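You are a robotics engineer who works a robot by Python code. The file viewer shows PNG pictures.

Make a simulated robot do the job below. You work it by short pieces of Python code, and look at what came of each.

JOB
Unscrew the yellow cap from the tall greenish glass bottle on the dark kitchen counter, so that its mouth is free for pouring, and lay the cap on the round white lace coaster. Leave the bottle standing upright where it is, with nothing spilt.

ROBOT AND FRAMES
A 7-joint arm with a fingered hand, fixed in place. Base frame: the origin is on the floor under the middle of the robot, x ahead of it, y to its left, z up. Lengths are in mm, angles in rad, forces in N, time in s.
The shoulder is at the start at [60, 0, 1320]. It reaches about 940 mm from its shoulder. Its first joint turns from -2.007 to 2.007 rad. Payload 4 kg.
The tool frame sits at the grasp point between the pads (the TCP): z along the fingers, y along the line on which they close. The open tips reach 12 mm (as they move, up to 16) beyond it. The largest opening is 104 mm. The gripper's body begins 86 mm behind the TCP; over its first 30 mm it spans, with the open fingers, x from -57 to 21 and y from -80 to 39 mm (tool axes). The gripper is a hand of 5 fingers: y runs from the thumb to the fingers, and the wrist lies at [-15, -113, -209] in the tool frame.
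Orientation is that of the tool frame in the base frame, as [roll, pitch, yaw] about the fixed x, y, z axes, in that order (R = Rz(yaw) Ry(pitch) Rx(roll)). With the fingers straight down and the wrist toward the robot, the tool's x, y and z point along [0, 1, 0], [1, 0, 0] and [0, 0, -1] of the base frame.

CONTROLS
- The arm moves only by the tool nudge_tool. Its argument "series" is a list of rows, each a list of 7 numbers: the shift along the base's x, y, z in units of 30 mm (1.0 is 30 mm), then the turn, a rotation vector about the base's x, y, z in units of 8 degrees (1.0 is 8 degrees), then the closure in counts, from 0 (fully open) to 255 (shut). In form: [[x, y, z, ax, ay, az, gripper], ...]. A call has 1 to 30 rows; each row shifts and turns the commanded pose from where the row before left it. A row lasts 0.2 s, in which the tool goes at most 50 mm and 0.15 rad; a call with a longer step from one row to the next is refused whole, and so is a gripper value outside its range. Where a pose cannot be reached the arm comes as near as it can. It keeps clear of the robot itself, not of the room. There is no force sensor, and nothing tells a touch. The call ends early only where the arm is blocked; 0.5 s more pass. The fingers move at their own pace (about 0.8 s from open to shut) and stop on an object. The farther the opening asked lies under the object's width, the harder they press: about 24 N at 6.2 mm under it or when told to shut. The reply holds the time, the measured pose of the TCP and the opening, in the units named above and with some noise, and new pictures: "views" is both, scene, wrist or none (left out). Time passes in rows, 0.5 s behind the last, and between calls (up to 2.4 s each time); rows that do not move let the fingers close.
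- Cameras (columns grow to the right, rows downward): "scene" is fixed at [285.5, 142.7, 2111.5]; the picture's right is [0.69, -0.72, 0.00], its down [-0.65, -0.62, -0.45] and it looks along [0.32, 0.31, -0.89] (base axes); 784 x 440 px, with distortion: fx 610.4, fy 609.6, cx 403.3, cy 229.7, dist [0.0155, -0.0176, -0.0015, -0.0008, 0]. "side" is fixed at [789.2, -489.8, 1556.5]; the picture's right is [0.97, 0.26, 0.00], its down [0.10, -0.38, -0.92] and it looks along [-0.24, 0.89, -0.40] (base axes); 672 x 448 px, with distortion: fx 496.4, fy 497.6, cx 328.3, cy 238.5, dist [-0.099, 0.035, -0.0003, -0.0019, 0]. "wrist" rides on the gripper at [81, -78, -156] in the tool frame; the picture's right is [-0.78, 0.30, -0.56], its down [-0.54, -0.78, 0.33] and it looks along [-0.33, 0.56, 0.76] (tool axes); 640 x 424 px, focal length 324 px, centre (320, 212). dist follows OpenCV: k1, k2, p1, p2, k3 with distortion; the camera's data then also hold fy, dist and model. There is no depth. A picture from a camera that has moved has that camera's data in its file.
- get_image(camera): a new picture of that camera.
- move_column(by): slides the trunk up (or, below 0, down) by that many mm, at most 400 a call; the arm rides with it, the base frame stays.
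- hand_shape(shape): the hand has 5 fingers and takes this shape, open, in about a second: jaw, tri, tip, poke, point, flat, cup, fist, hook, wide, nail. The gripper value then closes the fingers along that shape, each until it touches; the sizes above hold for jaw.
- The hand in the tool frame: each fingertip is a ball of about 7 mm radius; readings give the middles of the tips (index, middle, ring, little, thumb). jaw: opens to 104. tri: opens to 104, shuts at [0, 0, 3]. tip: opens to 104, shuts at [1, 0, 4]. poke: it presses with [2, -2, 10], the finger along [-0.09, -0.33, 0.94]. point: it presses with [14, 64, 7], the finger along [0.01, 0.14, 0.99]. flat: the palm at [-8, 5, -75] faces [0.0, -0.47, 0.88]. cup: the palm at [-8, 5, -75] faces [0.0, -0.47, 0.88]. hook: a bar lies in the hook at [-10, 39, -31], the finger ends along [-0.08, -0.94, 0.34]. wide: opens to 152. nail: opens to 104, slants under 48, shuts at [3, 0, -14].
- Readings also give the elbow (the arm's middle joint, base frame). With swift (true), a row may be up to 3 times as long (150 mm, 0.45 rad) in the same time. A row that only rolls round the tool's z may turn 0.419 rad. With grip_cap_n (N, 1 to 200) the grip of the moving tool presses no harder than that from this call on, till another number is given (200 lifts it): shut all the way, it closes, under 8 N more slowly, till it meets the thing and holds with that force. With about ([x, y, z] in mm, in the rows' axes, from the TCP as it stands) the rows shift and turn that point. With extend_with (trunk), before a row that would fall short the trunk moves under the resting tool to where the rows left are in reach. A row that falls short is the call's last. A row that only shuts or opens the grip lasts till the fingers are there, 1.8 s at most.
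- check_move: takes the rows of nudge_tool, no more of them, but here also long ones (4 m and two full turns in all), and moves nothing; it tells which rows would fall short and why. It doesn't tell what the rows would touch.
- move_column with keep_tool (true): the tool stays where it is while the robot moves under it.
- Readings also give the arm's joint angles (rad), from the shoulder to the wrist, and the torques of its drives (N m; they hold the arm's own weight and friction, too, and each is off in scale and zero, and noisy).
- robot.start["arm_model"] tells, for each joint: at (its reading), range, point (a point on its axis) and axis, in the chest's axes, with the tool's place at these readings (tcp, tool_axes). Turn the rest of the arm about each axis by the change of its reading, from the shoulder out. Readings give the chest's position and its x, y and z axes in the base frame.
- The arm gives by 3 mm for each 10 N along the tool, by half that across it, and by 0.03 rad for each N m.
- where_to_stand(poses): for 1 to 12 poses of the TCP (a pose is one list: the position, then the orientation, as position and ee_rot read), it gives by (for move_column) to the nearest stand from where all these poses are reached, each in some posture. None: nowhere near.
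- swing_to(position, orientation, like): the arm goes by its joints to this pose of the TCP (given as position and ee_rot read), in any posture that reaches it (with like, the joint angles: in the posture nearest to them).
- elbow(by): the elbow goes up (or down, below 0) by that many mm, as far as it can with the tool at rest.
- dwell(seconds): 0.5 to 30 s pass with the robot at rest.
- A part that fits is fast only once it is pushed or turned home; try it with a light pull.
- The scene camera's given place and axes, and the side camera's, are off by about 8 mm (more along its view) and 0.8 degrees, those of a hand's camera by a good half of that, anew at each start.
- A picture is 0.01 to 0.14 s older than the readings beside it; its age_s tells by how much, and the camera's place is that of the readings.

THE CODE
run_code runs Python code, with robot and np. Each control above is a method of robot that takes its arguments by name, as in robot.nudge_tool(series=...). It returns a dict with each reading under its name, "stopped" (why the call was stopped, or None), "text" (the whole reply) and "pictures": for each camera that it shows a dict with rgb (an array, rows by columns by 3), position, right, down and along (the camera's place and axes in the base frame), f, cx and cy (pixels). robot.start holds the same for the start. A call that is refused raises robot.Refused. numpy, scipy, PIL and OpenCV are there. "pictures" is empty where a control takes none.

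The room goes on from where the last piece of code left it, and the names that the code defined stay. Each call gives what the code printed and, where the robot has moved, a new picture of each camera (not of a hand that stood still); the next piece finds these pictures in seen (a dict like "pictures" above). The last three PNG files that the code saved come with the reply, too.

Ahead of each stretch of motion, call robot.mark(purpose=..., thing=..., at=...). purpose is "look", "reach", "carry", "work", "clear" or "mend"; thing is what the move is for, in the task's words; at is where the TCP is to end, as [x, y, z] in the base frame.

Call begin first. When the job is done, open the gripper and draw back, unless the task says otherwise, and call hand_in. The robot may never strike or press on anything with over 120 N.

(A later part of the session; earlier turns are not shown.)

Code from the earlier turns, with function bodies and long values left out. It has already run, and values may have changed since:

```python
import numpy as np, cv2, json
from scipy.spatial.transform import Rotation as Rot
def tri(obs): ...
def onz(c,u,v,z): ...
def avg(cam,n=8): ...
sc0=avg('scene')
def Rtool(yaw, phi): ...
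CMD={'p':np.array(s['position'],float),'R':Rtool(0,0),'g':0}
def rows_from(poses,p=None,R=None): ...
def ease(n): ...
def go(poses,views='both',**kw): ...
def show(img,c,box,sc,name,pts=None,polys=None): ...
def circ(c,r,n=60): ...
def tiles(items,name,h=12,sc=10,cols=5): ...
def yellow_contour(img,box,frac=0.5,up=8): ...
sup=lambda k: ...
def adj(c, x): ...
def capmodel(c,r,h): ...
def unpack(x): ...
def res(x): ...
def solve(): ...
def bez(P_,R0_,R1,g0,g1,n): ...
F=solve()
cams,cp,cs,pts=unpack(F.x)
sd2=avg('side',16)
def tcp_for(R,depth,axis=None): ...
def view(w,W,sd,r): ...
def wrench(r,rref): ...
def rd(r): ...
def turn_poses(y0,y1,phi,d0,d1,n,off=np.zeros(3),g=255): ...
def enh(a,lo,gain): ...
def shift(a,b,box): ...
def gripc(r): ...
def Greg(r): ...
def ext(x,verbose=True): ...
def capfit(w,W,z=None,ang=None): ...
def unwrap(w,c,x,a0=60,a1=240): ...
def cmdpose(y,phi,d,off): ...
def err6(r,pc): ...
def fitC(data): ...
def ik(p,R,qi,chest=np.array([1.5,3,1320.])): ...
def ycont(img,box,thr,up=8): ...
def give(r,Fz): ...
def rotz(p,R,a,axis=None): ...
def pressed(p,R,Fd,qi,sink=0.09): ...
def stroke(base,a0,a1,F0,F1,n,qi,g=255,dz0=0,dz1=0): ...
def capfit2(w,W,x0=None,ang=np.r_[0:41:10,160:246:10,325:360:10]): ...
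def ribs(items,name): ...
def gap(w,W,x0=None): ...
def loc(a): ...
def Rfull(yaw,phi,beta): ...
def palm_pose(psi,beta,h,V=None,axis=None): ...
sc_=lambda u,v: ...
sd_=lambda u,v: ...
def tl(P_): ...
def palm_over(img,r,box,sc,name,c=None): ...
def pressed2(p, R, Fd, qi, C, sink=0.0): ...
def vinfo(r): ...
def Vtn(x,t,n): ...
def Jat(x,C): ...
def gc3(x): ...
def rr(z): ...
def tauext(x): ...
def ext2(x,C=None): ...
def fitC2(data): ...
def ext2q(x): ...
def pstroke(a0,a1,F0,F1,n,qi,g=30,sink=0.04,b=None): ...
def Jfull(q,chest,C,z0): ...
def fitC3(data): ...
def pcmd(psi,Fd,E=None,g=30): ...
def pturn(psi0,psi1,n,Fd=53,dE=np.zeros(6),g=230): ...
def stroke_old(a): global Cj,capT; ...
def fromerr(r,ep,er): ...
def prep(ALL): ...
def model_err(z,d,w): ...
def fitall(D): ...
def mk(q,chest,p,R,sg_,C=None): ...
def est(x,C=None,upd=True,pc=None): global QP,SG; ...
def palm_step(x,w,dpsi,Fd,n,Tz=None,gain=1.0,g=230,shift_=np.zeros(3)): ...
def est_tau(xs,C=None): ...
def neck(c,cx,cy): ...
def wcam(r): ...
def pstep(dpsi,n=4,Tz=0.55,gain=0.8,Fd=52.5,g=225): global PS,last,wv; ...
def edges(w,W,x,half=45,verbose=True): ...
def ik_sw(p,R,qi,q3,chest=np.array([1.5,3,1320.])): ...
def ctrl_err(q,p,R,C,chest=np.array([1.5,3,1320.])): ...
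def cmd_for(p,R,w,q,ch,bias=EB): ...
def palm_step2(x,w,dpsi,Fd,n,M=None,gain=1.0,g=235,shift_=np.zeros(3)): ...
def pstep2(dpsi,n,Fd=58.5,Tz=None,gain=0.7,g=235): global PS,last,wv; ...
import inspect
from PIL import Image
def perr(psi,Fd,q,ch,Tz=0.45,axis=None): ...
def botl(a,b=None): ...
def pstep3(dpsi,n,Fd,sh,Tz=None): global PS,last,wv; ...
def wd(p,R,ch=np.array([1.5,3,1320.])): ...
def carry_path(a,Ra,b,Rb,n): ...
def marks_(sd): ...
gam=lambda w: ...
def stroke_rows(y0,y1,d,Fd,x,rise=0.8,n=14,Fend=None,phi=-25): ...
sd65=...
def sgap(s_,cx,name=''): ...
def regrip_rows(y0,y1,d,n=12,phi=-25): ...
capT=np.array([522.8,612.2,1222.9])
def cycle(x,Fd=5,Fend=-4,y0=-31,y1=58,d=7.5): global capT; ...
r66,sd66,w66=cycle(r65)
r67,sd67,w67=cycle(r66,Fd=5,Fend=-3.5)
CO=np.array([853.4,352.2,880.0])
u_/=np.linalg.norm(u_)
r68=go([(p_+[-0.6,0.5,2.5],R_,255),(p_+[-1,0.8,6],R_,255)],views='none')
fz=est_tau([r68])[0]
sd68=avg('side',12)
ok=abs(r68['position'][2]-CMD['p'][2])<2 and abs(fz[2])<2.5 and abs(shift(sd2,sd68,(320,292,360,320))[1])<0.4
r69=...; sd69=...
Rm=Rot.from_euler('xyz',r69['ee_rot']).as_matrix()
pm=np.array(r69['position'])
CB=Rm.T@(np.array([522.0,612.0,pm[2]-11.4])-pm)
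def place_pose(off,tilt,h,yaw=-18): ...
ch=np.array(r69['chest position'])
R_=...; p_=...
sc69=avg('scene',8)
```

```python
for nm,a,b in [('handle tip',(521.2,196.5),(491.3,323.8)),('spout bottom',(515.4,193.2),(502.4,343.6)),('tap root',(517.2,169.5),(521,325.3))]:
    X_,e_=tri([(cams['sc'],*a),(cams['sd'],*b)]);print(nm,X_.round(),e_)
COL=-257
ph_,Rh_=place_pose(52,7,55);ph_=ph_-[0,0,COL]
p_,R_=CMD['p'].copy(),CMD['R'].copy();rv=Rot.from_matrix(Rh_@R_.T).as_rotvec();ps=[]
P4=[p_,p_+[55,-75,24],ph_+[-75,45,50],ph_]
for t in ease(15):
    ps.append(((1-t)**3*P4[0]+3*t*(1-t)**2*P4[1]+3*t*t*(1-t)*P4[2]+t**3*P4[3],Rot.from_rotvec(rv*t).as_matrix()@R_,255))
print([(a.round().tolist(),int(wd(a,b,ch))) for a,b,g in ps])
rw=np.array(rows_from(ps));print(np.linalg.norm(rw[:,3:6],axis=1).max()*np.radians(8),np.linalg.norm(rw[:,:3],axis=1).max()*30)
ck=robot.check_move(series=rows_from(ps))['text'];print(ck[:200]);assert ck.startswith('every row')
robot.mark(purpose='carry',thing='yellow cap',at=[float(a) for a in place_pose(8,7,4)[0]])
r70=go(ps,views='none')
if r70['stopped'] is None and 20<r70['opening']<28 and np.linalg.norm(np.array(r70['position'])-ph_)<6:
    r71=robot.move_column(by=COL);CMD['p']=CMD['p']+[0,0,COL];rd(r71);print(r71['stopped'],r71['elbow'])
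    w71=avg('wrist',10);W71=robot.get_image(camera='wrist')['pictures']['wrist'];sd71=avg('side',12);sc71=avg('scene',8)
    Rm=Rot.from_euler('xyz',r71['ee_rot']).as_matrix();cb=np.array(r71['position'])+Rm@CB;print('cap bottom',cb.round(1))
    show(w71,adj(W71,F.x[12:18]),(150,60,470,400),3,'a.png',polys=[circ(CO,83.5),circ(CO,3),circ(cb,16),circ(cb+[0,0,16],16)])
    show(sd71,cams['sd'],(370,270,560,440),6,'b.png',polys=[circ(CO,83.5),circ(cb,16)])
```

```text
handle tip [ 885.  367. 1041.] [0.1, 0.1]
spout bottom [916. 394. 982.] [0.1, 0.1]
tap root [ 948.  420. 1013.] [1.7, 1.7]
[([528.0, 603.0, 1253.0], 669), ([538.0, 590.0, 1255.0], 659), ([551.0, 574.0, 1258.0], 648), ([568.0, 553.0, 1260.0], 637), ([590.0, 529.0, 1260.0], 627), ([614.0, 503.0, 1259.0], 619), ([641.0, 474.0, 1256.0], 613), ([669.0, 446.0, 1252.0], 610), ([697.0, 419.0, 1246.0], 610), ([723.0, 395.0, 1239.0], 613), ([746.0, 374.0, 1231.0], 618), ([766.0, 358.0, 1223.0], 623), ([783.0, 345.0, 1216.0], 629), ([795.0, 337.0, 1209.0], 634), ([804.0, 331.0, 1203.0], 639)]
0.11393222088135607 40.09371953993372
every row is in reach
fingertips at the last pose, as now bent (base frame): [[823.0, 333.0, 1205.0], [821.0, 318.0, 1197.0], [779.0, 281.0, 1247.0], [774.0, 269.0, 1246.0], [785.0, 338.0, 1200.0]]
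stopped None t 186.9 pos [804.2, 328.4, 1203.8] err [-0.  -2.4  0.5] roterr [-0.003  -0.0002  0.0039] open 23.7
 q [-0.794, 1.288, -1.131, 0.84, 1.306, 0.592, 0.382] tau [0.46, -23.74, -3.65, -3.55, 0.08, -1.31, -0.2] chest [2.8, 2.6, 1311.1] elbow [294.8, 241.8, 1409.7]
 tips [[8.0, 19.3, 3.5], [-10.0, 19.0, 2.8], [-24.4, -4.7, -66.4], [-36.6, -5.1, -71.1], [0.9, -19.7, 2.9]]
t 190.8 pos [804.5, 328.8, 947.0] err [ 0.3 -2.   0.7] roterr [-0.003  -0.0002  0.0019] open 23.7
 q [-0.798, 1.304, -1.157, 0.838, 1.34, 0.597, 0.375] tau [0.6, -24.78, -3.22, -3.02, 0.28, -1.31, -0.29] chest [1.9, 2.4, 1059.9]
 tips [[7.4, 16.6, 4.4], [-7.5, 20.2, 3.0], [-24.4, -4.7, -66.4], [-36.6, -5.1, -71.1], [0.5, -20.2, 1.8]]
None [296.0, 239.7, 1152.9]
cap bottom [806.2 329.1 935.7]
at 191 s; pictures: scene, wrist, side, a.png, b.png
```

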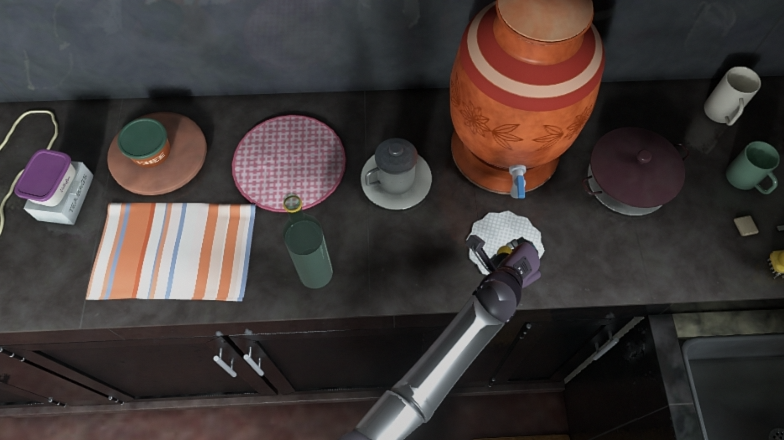

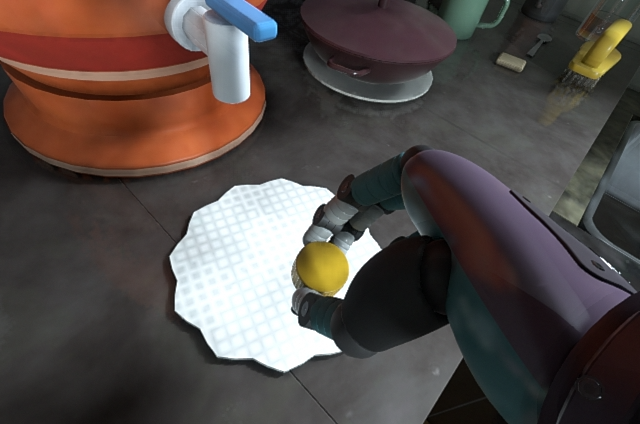

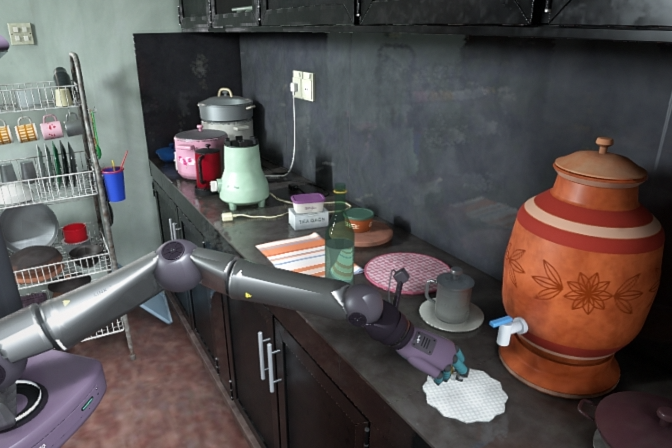

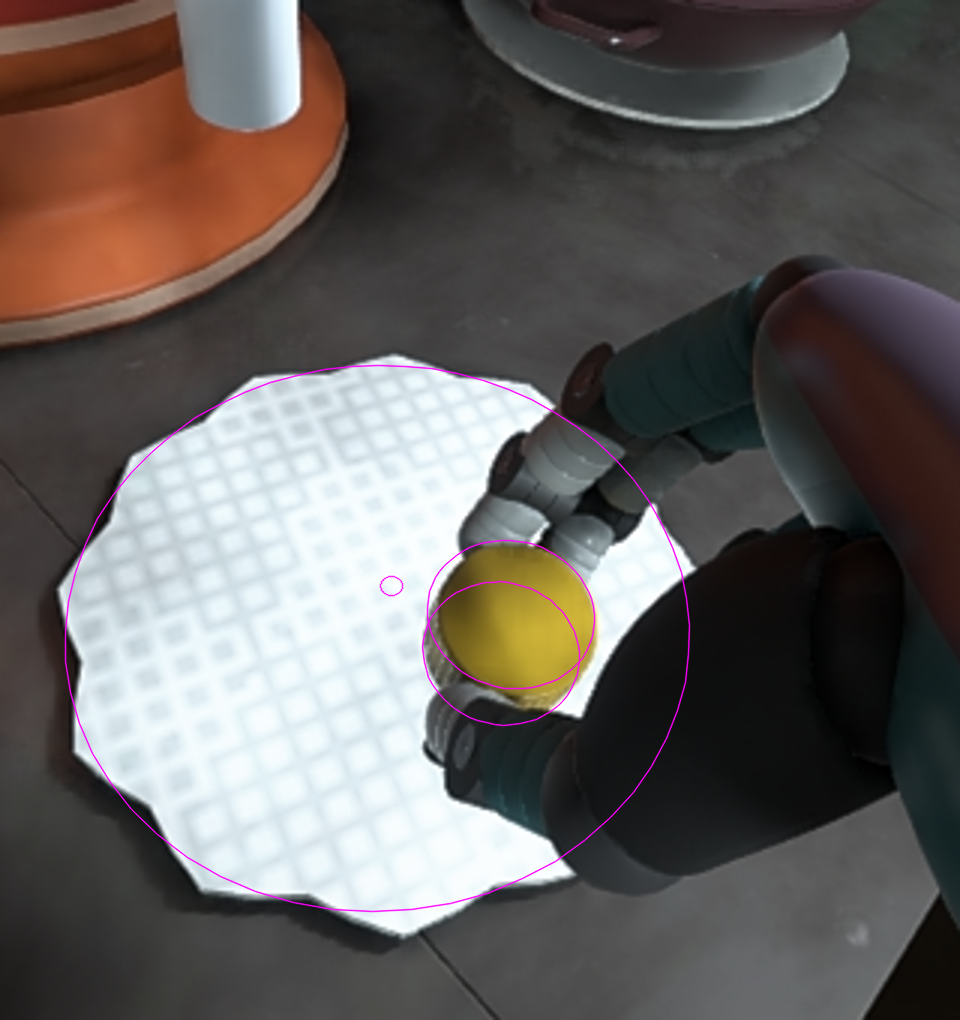

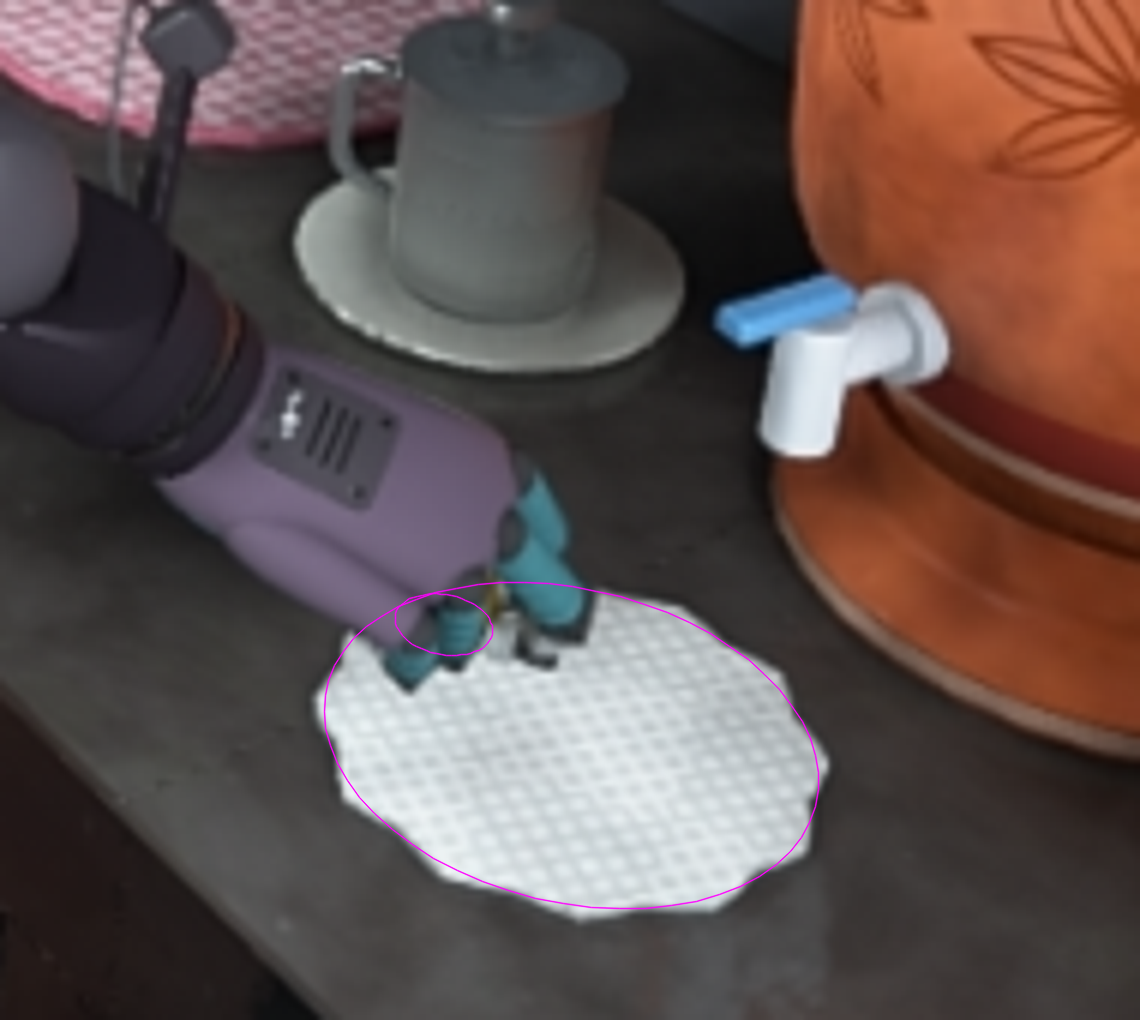

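```python
def white_contour(img,box,thr,up=4):
    x0,y0,x1,y1=box;g_=cv2.resize(img[y0:y1,x0:x1].min(2),None,fx=up,fy=up,interpolation=cv2.INTER_CUBIC)
    cs_,_=cv2.findContours((g_>thr).astype(np.uint8),cv2.RETR_EXTERNAL,cv2.CHAIN_APPROX_NONE)
    k=max(cs_,key=cv2.contourArea)[:,0,:];return (k+.5)/up-.5+[x0,y0]
cW=adj(W71,F.x[12:18])
K={'sc':(cams['sc'],white_contour(sc69,(460,205,552,286),110)),'sd':(cams['sd'],white_contour(sd69,(415,360,515,430),115)),'w':(cW,white_contour(w71,(160,172,392,378),150))}
K['w']=(cW,np.array([k for k in K['w'][1] if k[0]<288 or (k[1]<190 and k[0]<322)]))
A_=np.radians(np.arange(0,360,2.))
def prof(c,k,z):
    P=np.array([onz(c,u,v,z) for u,v in k[::3]])[:,:2]-CO[:2];a=np.arctan2(P[:,1],P[:,0])%(2*np.pi);r=np.hypot(*P.T);o=np.argsort(a)
    return a[o],r[o]
for z in (878,880,882,884,886,888):
    a0,r0_=prof(*K['sc'],z);o=[]
    for nm in ('sd','w'):
        a1,r1=prof(*K[nm],z);d=r1-np.interp(a1,a0,r0_,period=2*np.pi)
        co=np.linalg.lstsq(np.c_[np.ones_like(a1),np.cos(a1),np.sin(a1)],d,rcond=None)[0];o.append((nm,round(float(d.std()),2),co.round(1)))
    print(z,o)
Image.fromarray(np.array(Image.fromarray(gam(w71[280:385,165:345])).resize((1260,735),Image.BICUBIC))).save('a.png')
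```

```text
878 [('sd', 1.68, array([ 1.8, -0.8,  1.7])), ('w', 1.16, array([ 2. , -0.1, -2.3]))]
880 [('sd', 0.95, array([ 1.7, -0.2, -0.5])), ('w', 1.01, array([ 1.4, -0.3, -2. ]))]
882 [('sd', 2.24, array([ 1.5,  0.5, -2.6])), ('w', 0.93, array([ 0.8, -0.6, -1.6]))]
884 [('sd', 3.89, array([ 1.4,  1.2, -4.8])), ('w', 0.94, array([ 0.3, -0.9, -1.3]))]
886 [('sd', 5.58, array([ 1.2,  1.9, -7. ])), ('w', 1.03, array([-0.3, -1.2, -1. ]))]
888 [('sd', 7.28, array([ 0.9,  2.6, -9.1])), ('w', 1.19, array([-0.9, -1.4, -0.7]))]
at 191 s; pictures: a.png
```

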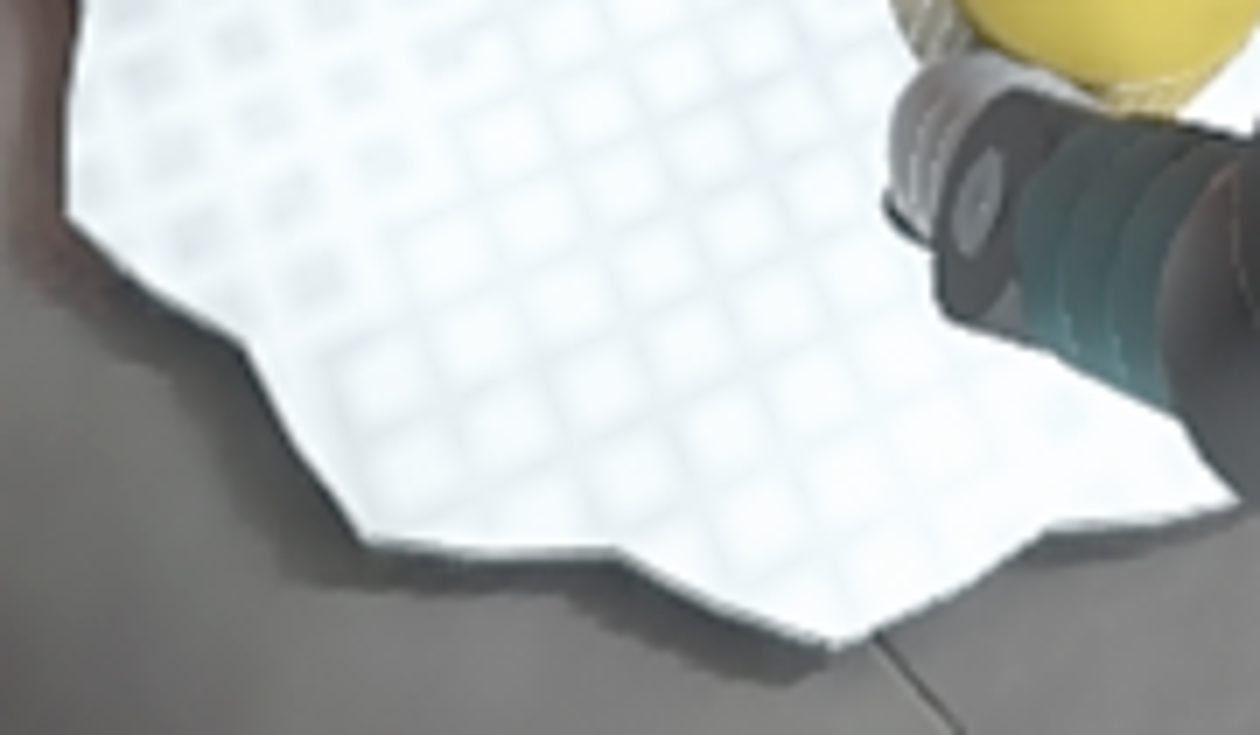

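```python
pe_,Re_=place_pose(8,7,3.0);pe_=pe_+[0,1.0,0]
p_=CMD['p'].copy()
ps=bez([p_,p_*0.4+(pe_+[0,0,38])*0.6,pe_+[0,0,26],pe_+[0,0,7]],CMD['R'],Re_,255,255,7)+[(pe_+[0,0,3],Re_,255),(pe_,Re_,255)]
ck=robot.check_move(series=rows_from(ps))['text'];print(ck[:260]);assert ck.startswith('every row')
r72=go(ps,views='none')
Rm=Rot.from_euler('xyz',r72['ee_rot']).as_matrix();cb=np.array(r72['position'])+Rm@CB;print('cap bottom',cb.round(1),'force',est_tau([r72],C=cb)[0].round(1),est_tau([r71],C=np.array(r71['position']))[0].round(1))
w72=avg('wrist',10);W72=robot.get_image(camera='wrist')['pictures']['wrist'];sd72=avg('side',12)
show(gam(w72),adj(W72,F.x[12:18]),(240,190,400,350),6,'a.png',polys=[circ(CO+[0,0,2],3)])
show(sd72,cams['sd'],(400,330,530,440),9,'b.png',polys=[circ(cb,16)])
```

```text
every row is in reach
fingertips at the last pose, as now bent (base frame): [[863.0, 352.0, 897.0], [862.0, 337.0, 890.0], [820.0, 300.0, 939.0], [815.0, 288.0, 937.0], [826.0, 356.0, 891.0]]
stopped None t 193.0 pos [843.7, 345.9, 898.7] err [-0.7 -3.7  4.4] roterr [-0.002  -0.0041  0.0029] open 23.4
 q [-0.634, 1.484, -1.215, 0.466, 1.243, 0.606, 0.651] tau [0.8, -20.66, -0.18, -1.57, -0.23, -0.14, -0.35] chest [1.5, 2.0, 1060.0] elbow [341.3, 207.8, 1090.1]
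 tips [[8.7, 16.6, 3.1], [-8.3, 18.0, 3.0], [-24.4, -4.7, -66.4], [-36.6, -5.1, -71.1], [1.1, -19.0, 1.8]]
cap bottom [845.4 346.2 887.4] force [ 0.3  0.5 -6.8 -0.   0.  -0.1] [ 0.4 -0.2 -0.   0.  -0.1  0.1]
at 193 s; pictures: scene, wrist, side, a.png, b.png
```

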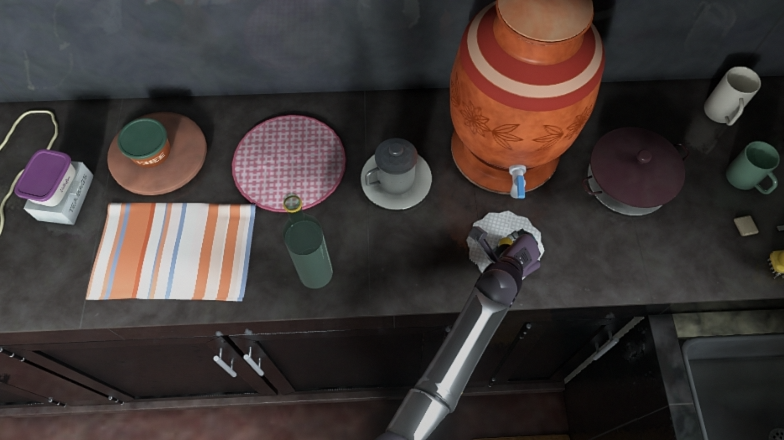

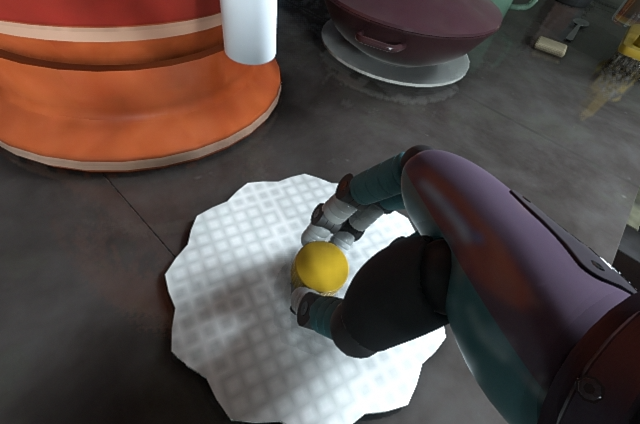

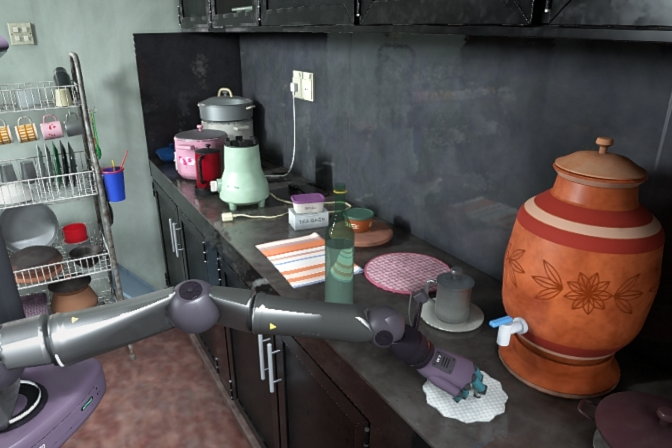

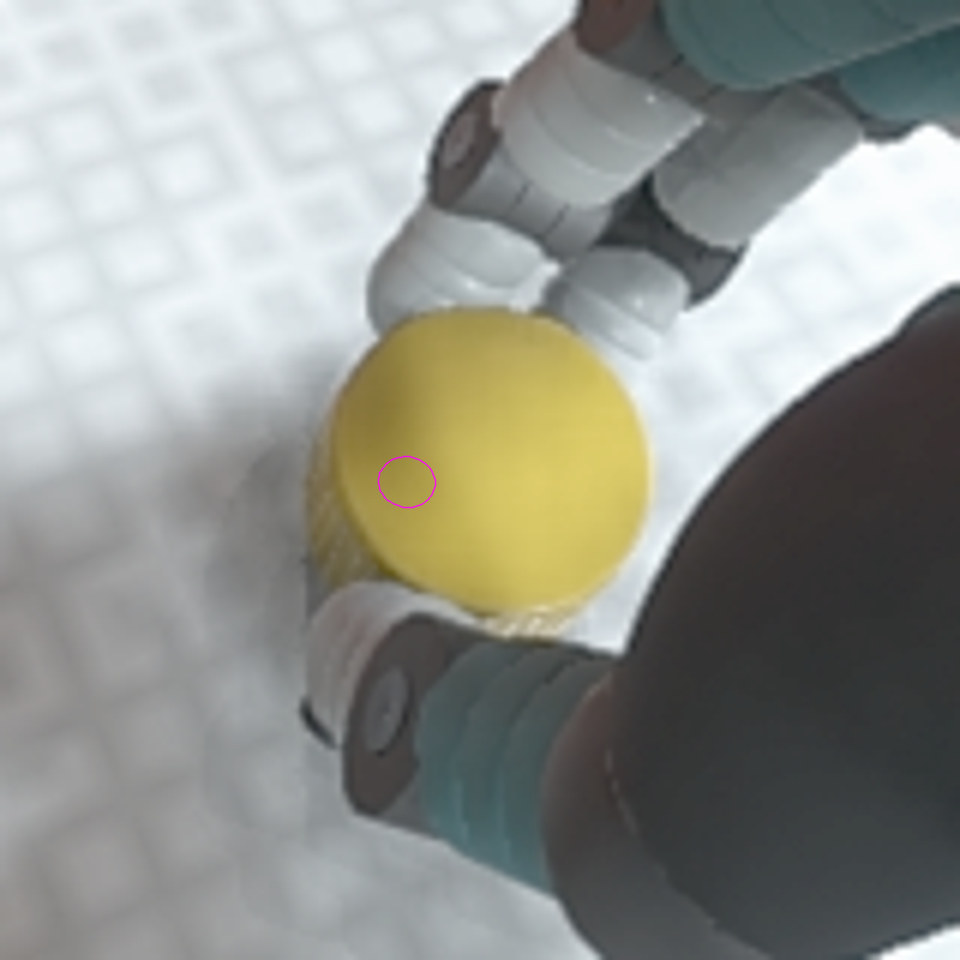

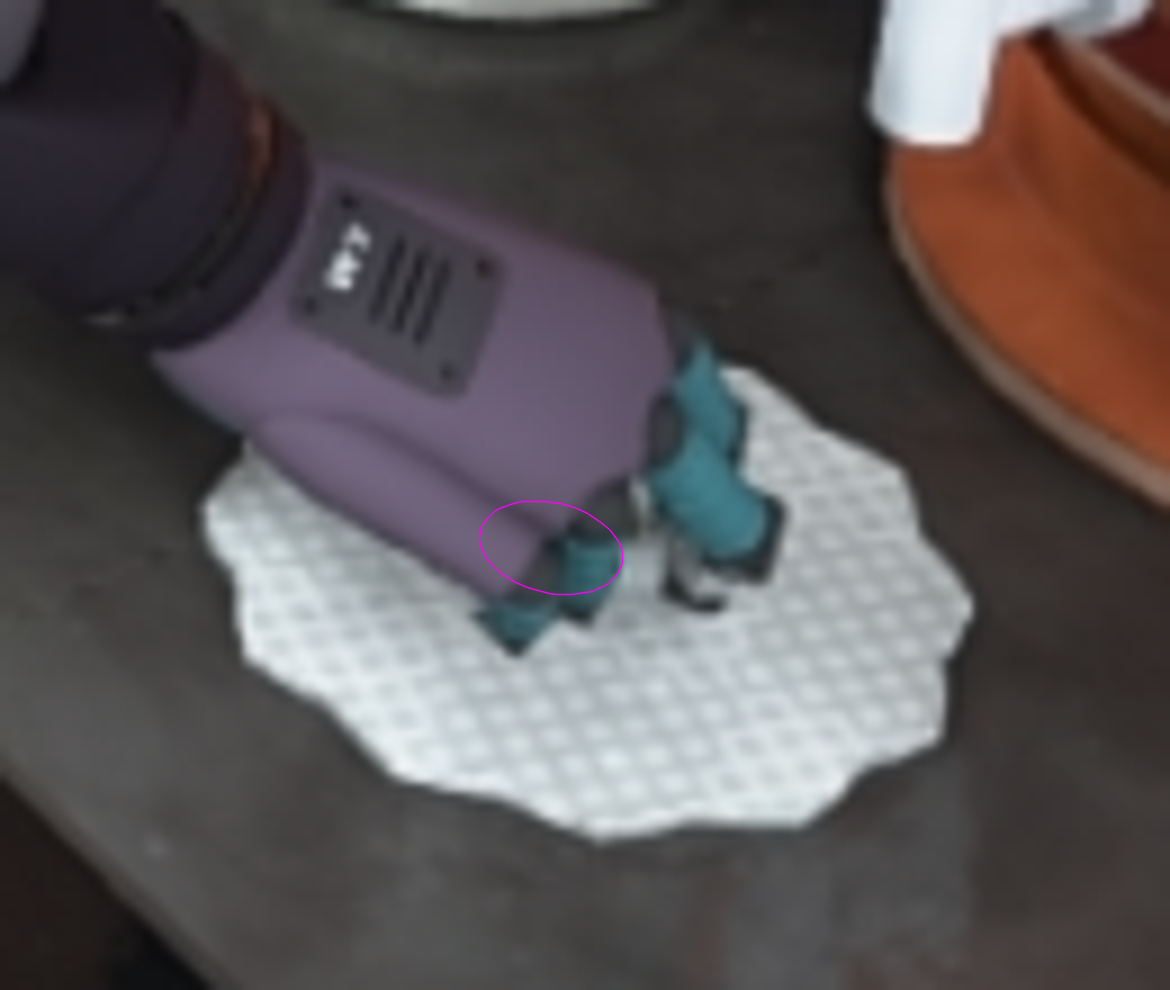

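```python
pr_=pe_+[-0.3,-1.5,4.0];pz_=np.array([725.,292.,1020.])
ps=[(pr_,Re_,255),(pr_+[0,0,0.5],Re_,200),(pr_+[0,0,1.5],Re_,178),(pr_+[0,0,3],Re_,155),(pr_+[0,0,7],Re_,132),(pr_+[0,0,16],Re_,122),(pr_+[-1,0,28],Re_,118)]
a_=ps[-1][0];P4=[a_,a_+[-8,-3,40],pz_+[55,24,-35],pz_]
for t in ease(8):
    ps.append(((1-t)**3*P4[0]+3*t*(1-t)**2*P4[1]+3*t*t*(1-t)*P4[2]+t**3*P4[3],Re_,float(118*np.clip((1-t)/0.7,0,1))))
ck=robot.check_move(series=rows_from(ps))['text'];print(ck[:260]);assert ck.startswith('every row')
robot.mark(purpose='clear',thing='yellow cap',at=[float(a) for a in pz_])
r73=go(ps,views='none')
w73=avg('wrist',10);W73=robot.get_image(camera='wrist')['pictures']['wrist'];sd73=avg('side',16);sc73=avg('scene',16)
show(sd73,cams['sd'],(400,330,530,440),8,'b.png',polys=[circ(CO,83.5)])
d_=np.abs(sc73.astype(int)-sc0.astype(int)).max(2).clip(0,85)*3
Image.fromarray(np.vstack([sc0,sc73,np.dstack([d_]*3).astype(np.uint8)])).save('c.png')
Image.fromarray(np.hstack([np.array(Image.fromarray(gam(sc73[185:295,270:345])).resize((600,880),Image.BICUBIC)),np.array(Image.fromarray(sd73[170:280,305:380]).resize((600,880),Image.BICUBIC))])).save('a.png')
for nm,b in [('bottle foot',(296,262,338,294)),('towel',(84,196,260,306)),('coaster',(462,206,500,270)),('tap',(505,160,530,202)),('cup',(358,134,434,212)),('pink plate',(230,110,350,190))]:
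    try:
        g0,g1=[i[b[1]:b[3],b[0]:b[2]].astype(np.float32).mean(2) for i in (sc0,sc73)]
        cc,M_=cv2.findTransformECC(g0,g1,np.eye(2,3,dtype=np.float32),cv2.MOTION_TRANSLATION,(3,200,1e-6),None,3);print(nm,round(cc,3),M_[:,2].round(2))
    except Exception as ex_: print(nm,'n/a')
```

```text
every row is in reach
fingertips at the last pose, as now bent (base frame): [[744.0, 295.0, 1024.0], [742.0, 280.0, 1016.0], [700.0, 242.0, 1065.0], [695.0, 230.0, 1063.0], [707.0, 299.0, 1017.0]]
stopped None t 196.6 pos [724.3, 289.5, 1020.6] err [-0.7 -2.5  0.6] roterr [-0.0037 -0.0028  0.0014] open 103.1
 q [-1.004, 1.018, -1.173, 1.267, 1.358, 0.599, 0.117] tau [0.38, -20.47, -4.45, -4.22, 0.2, -1.02, -0.26] chest [1.9, 1.7, 1055.9] elbow [219.4, 249.2, 1243.4]
 tips [[9.0, 59.1, 3.0], [-8.4, 58.7, 4.1], [-25.5, -6.9, -54.6], [-36.0, -8.3, -62.5], [0.0, -60.4, 2.4]]
bottle foot 0.973 [-0.9   1.54]
towel 0.998 [-0.03 -0.08]
coaster 0.954 [-0.36 -0.09]
tap 0.965 [ 0.08 -0.04]
cup 0.997 [-0.08  0.04]
pink plate 0.999 [-0.01 -0.01]
at 197 s; pictures: scene, wrist, side, b.png, c.png, a.png
```

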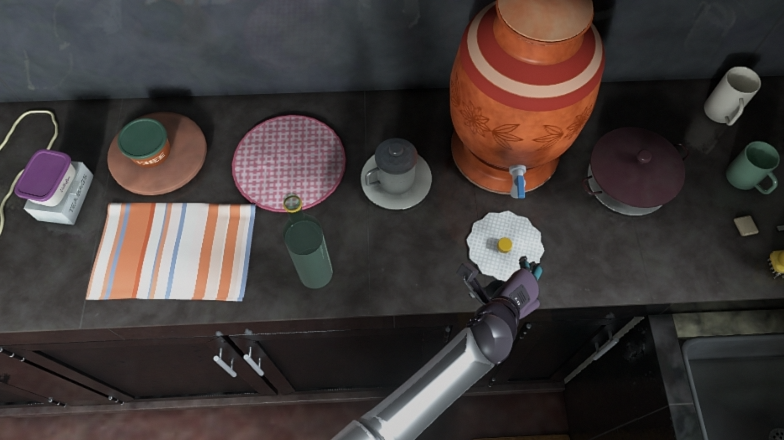

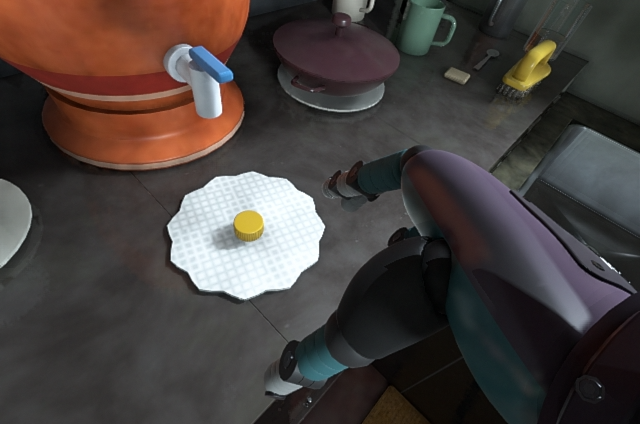

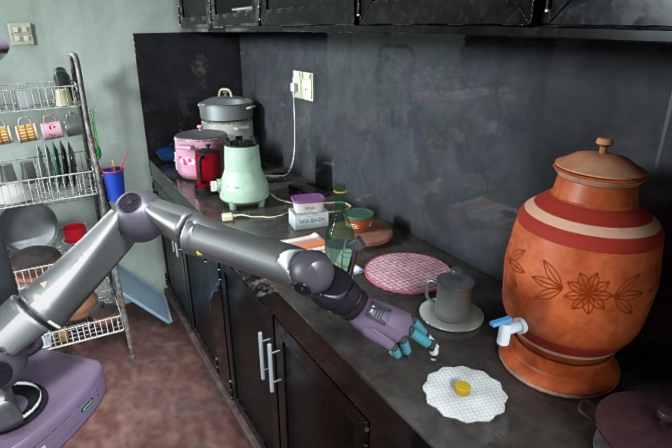

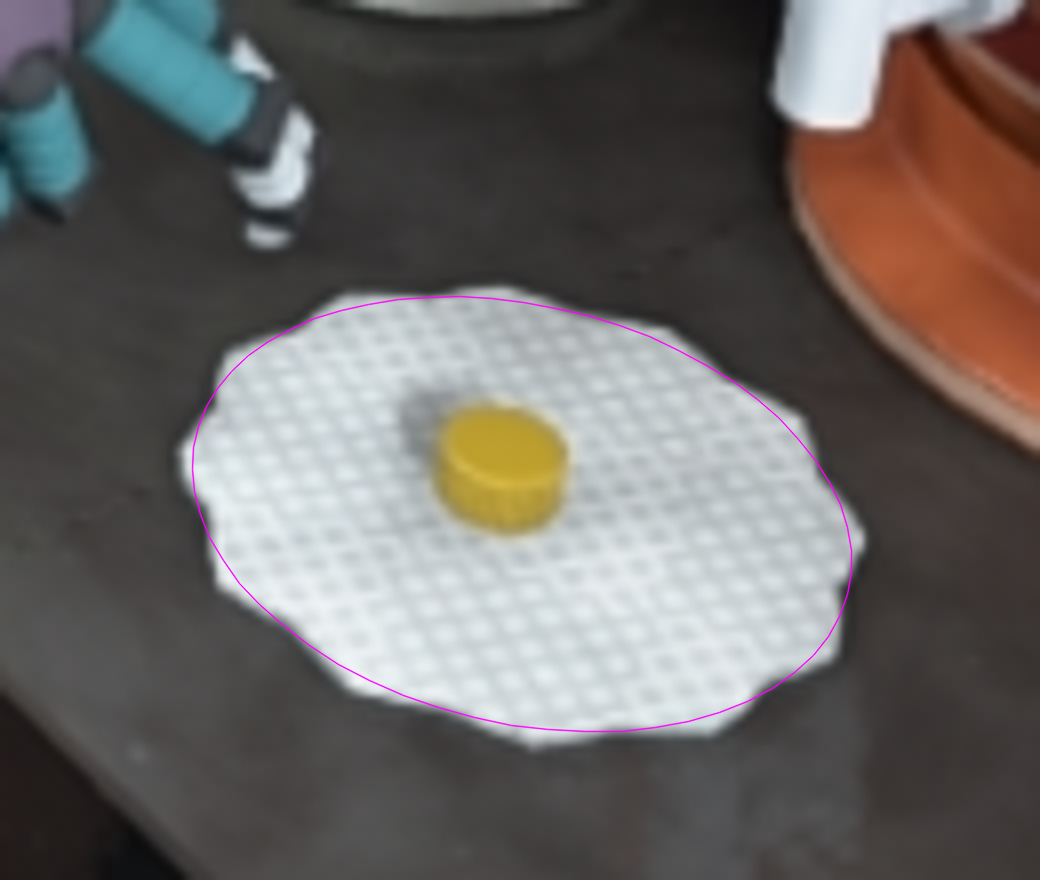

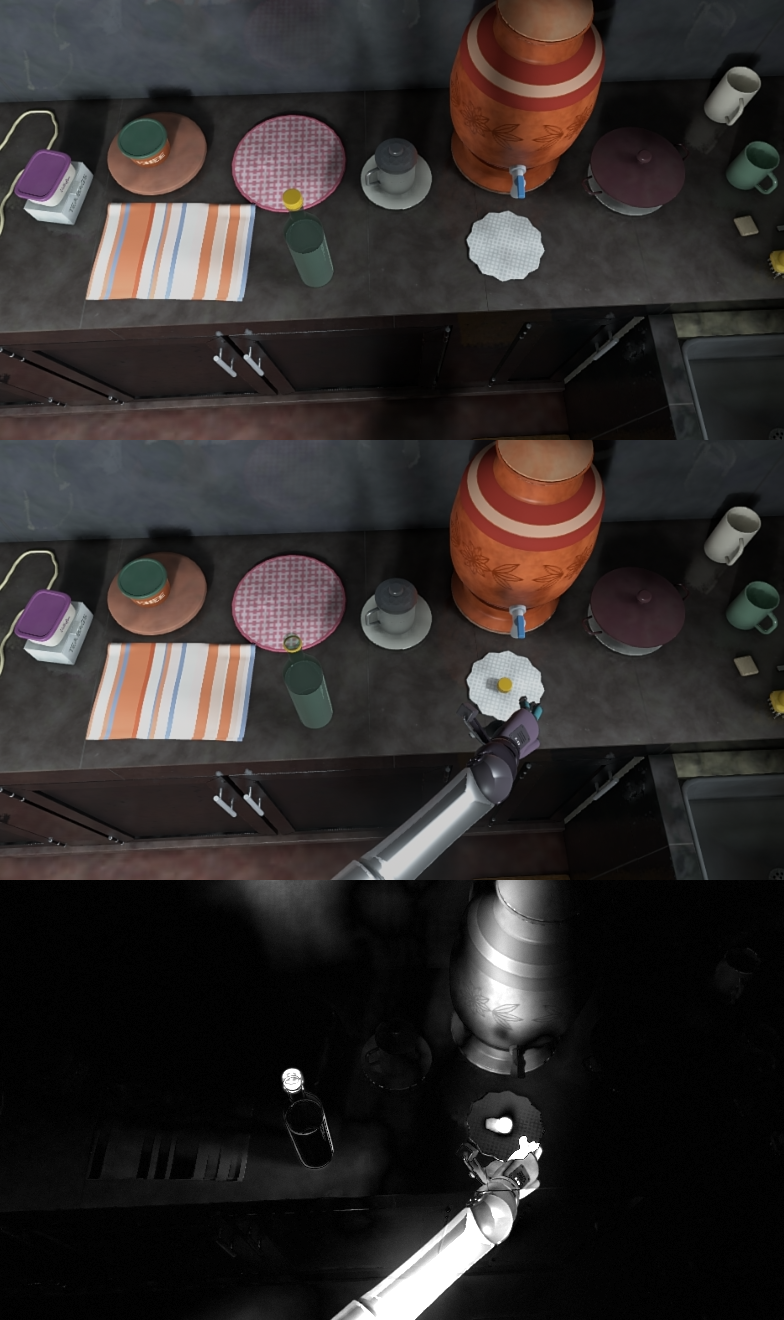

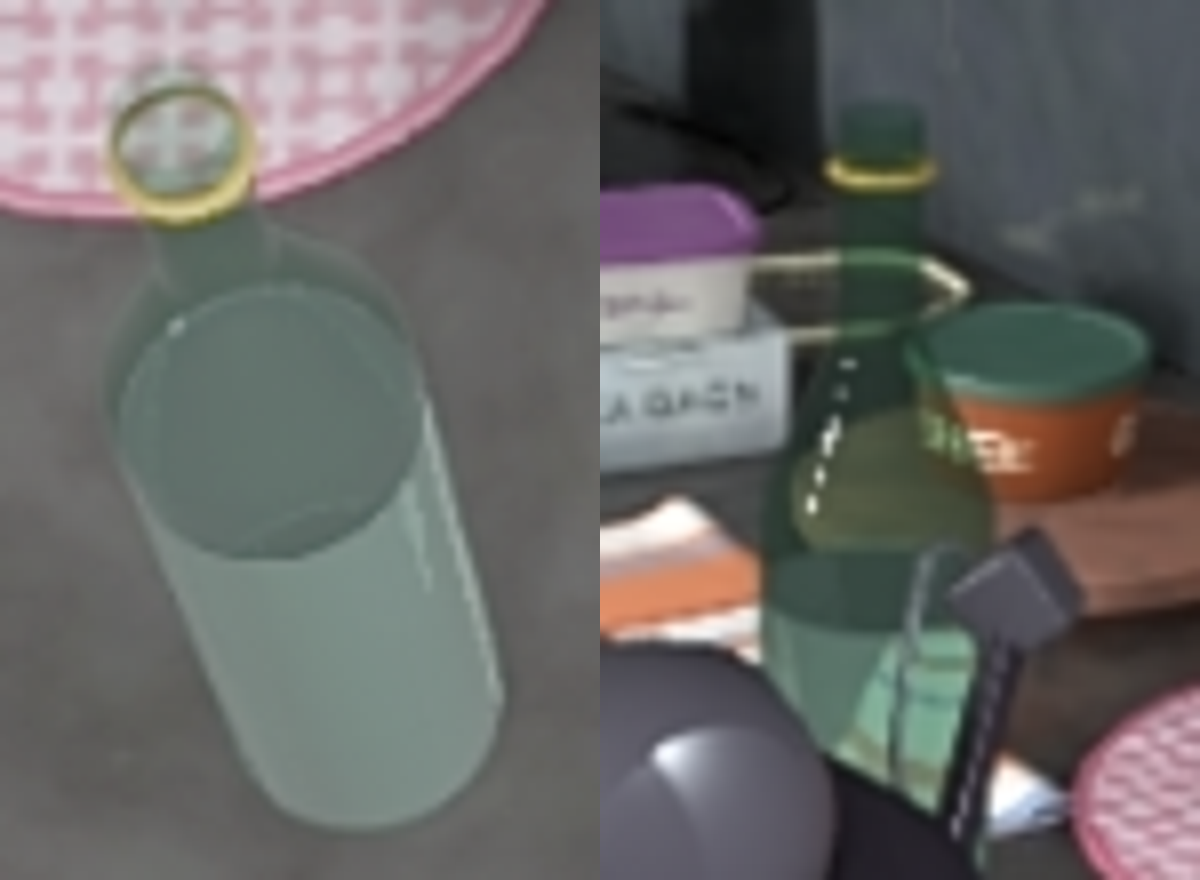

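Request:
hand_in()

```text
Handed in.
```

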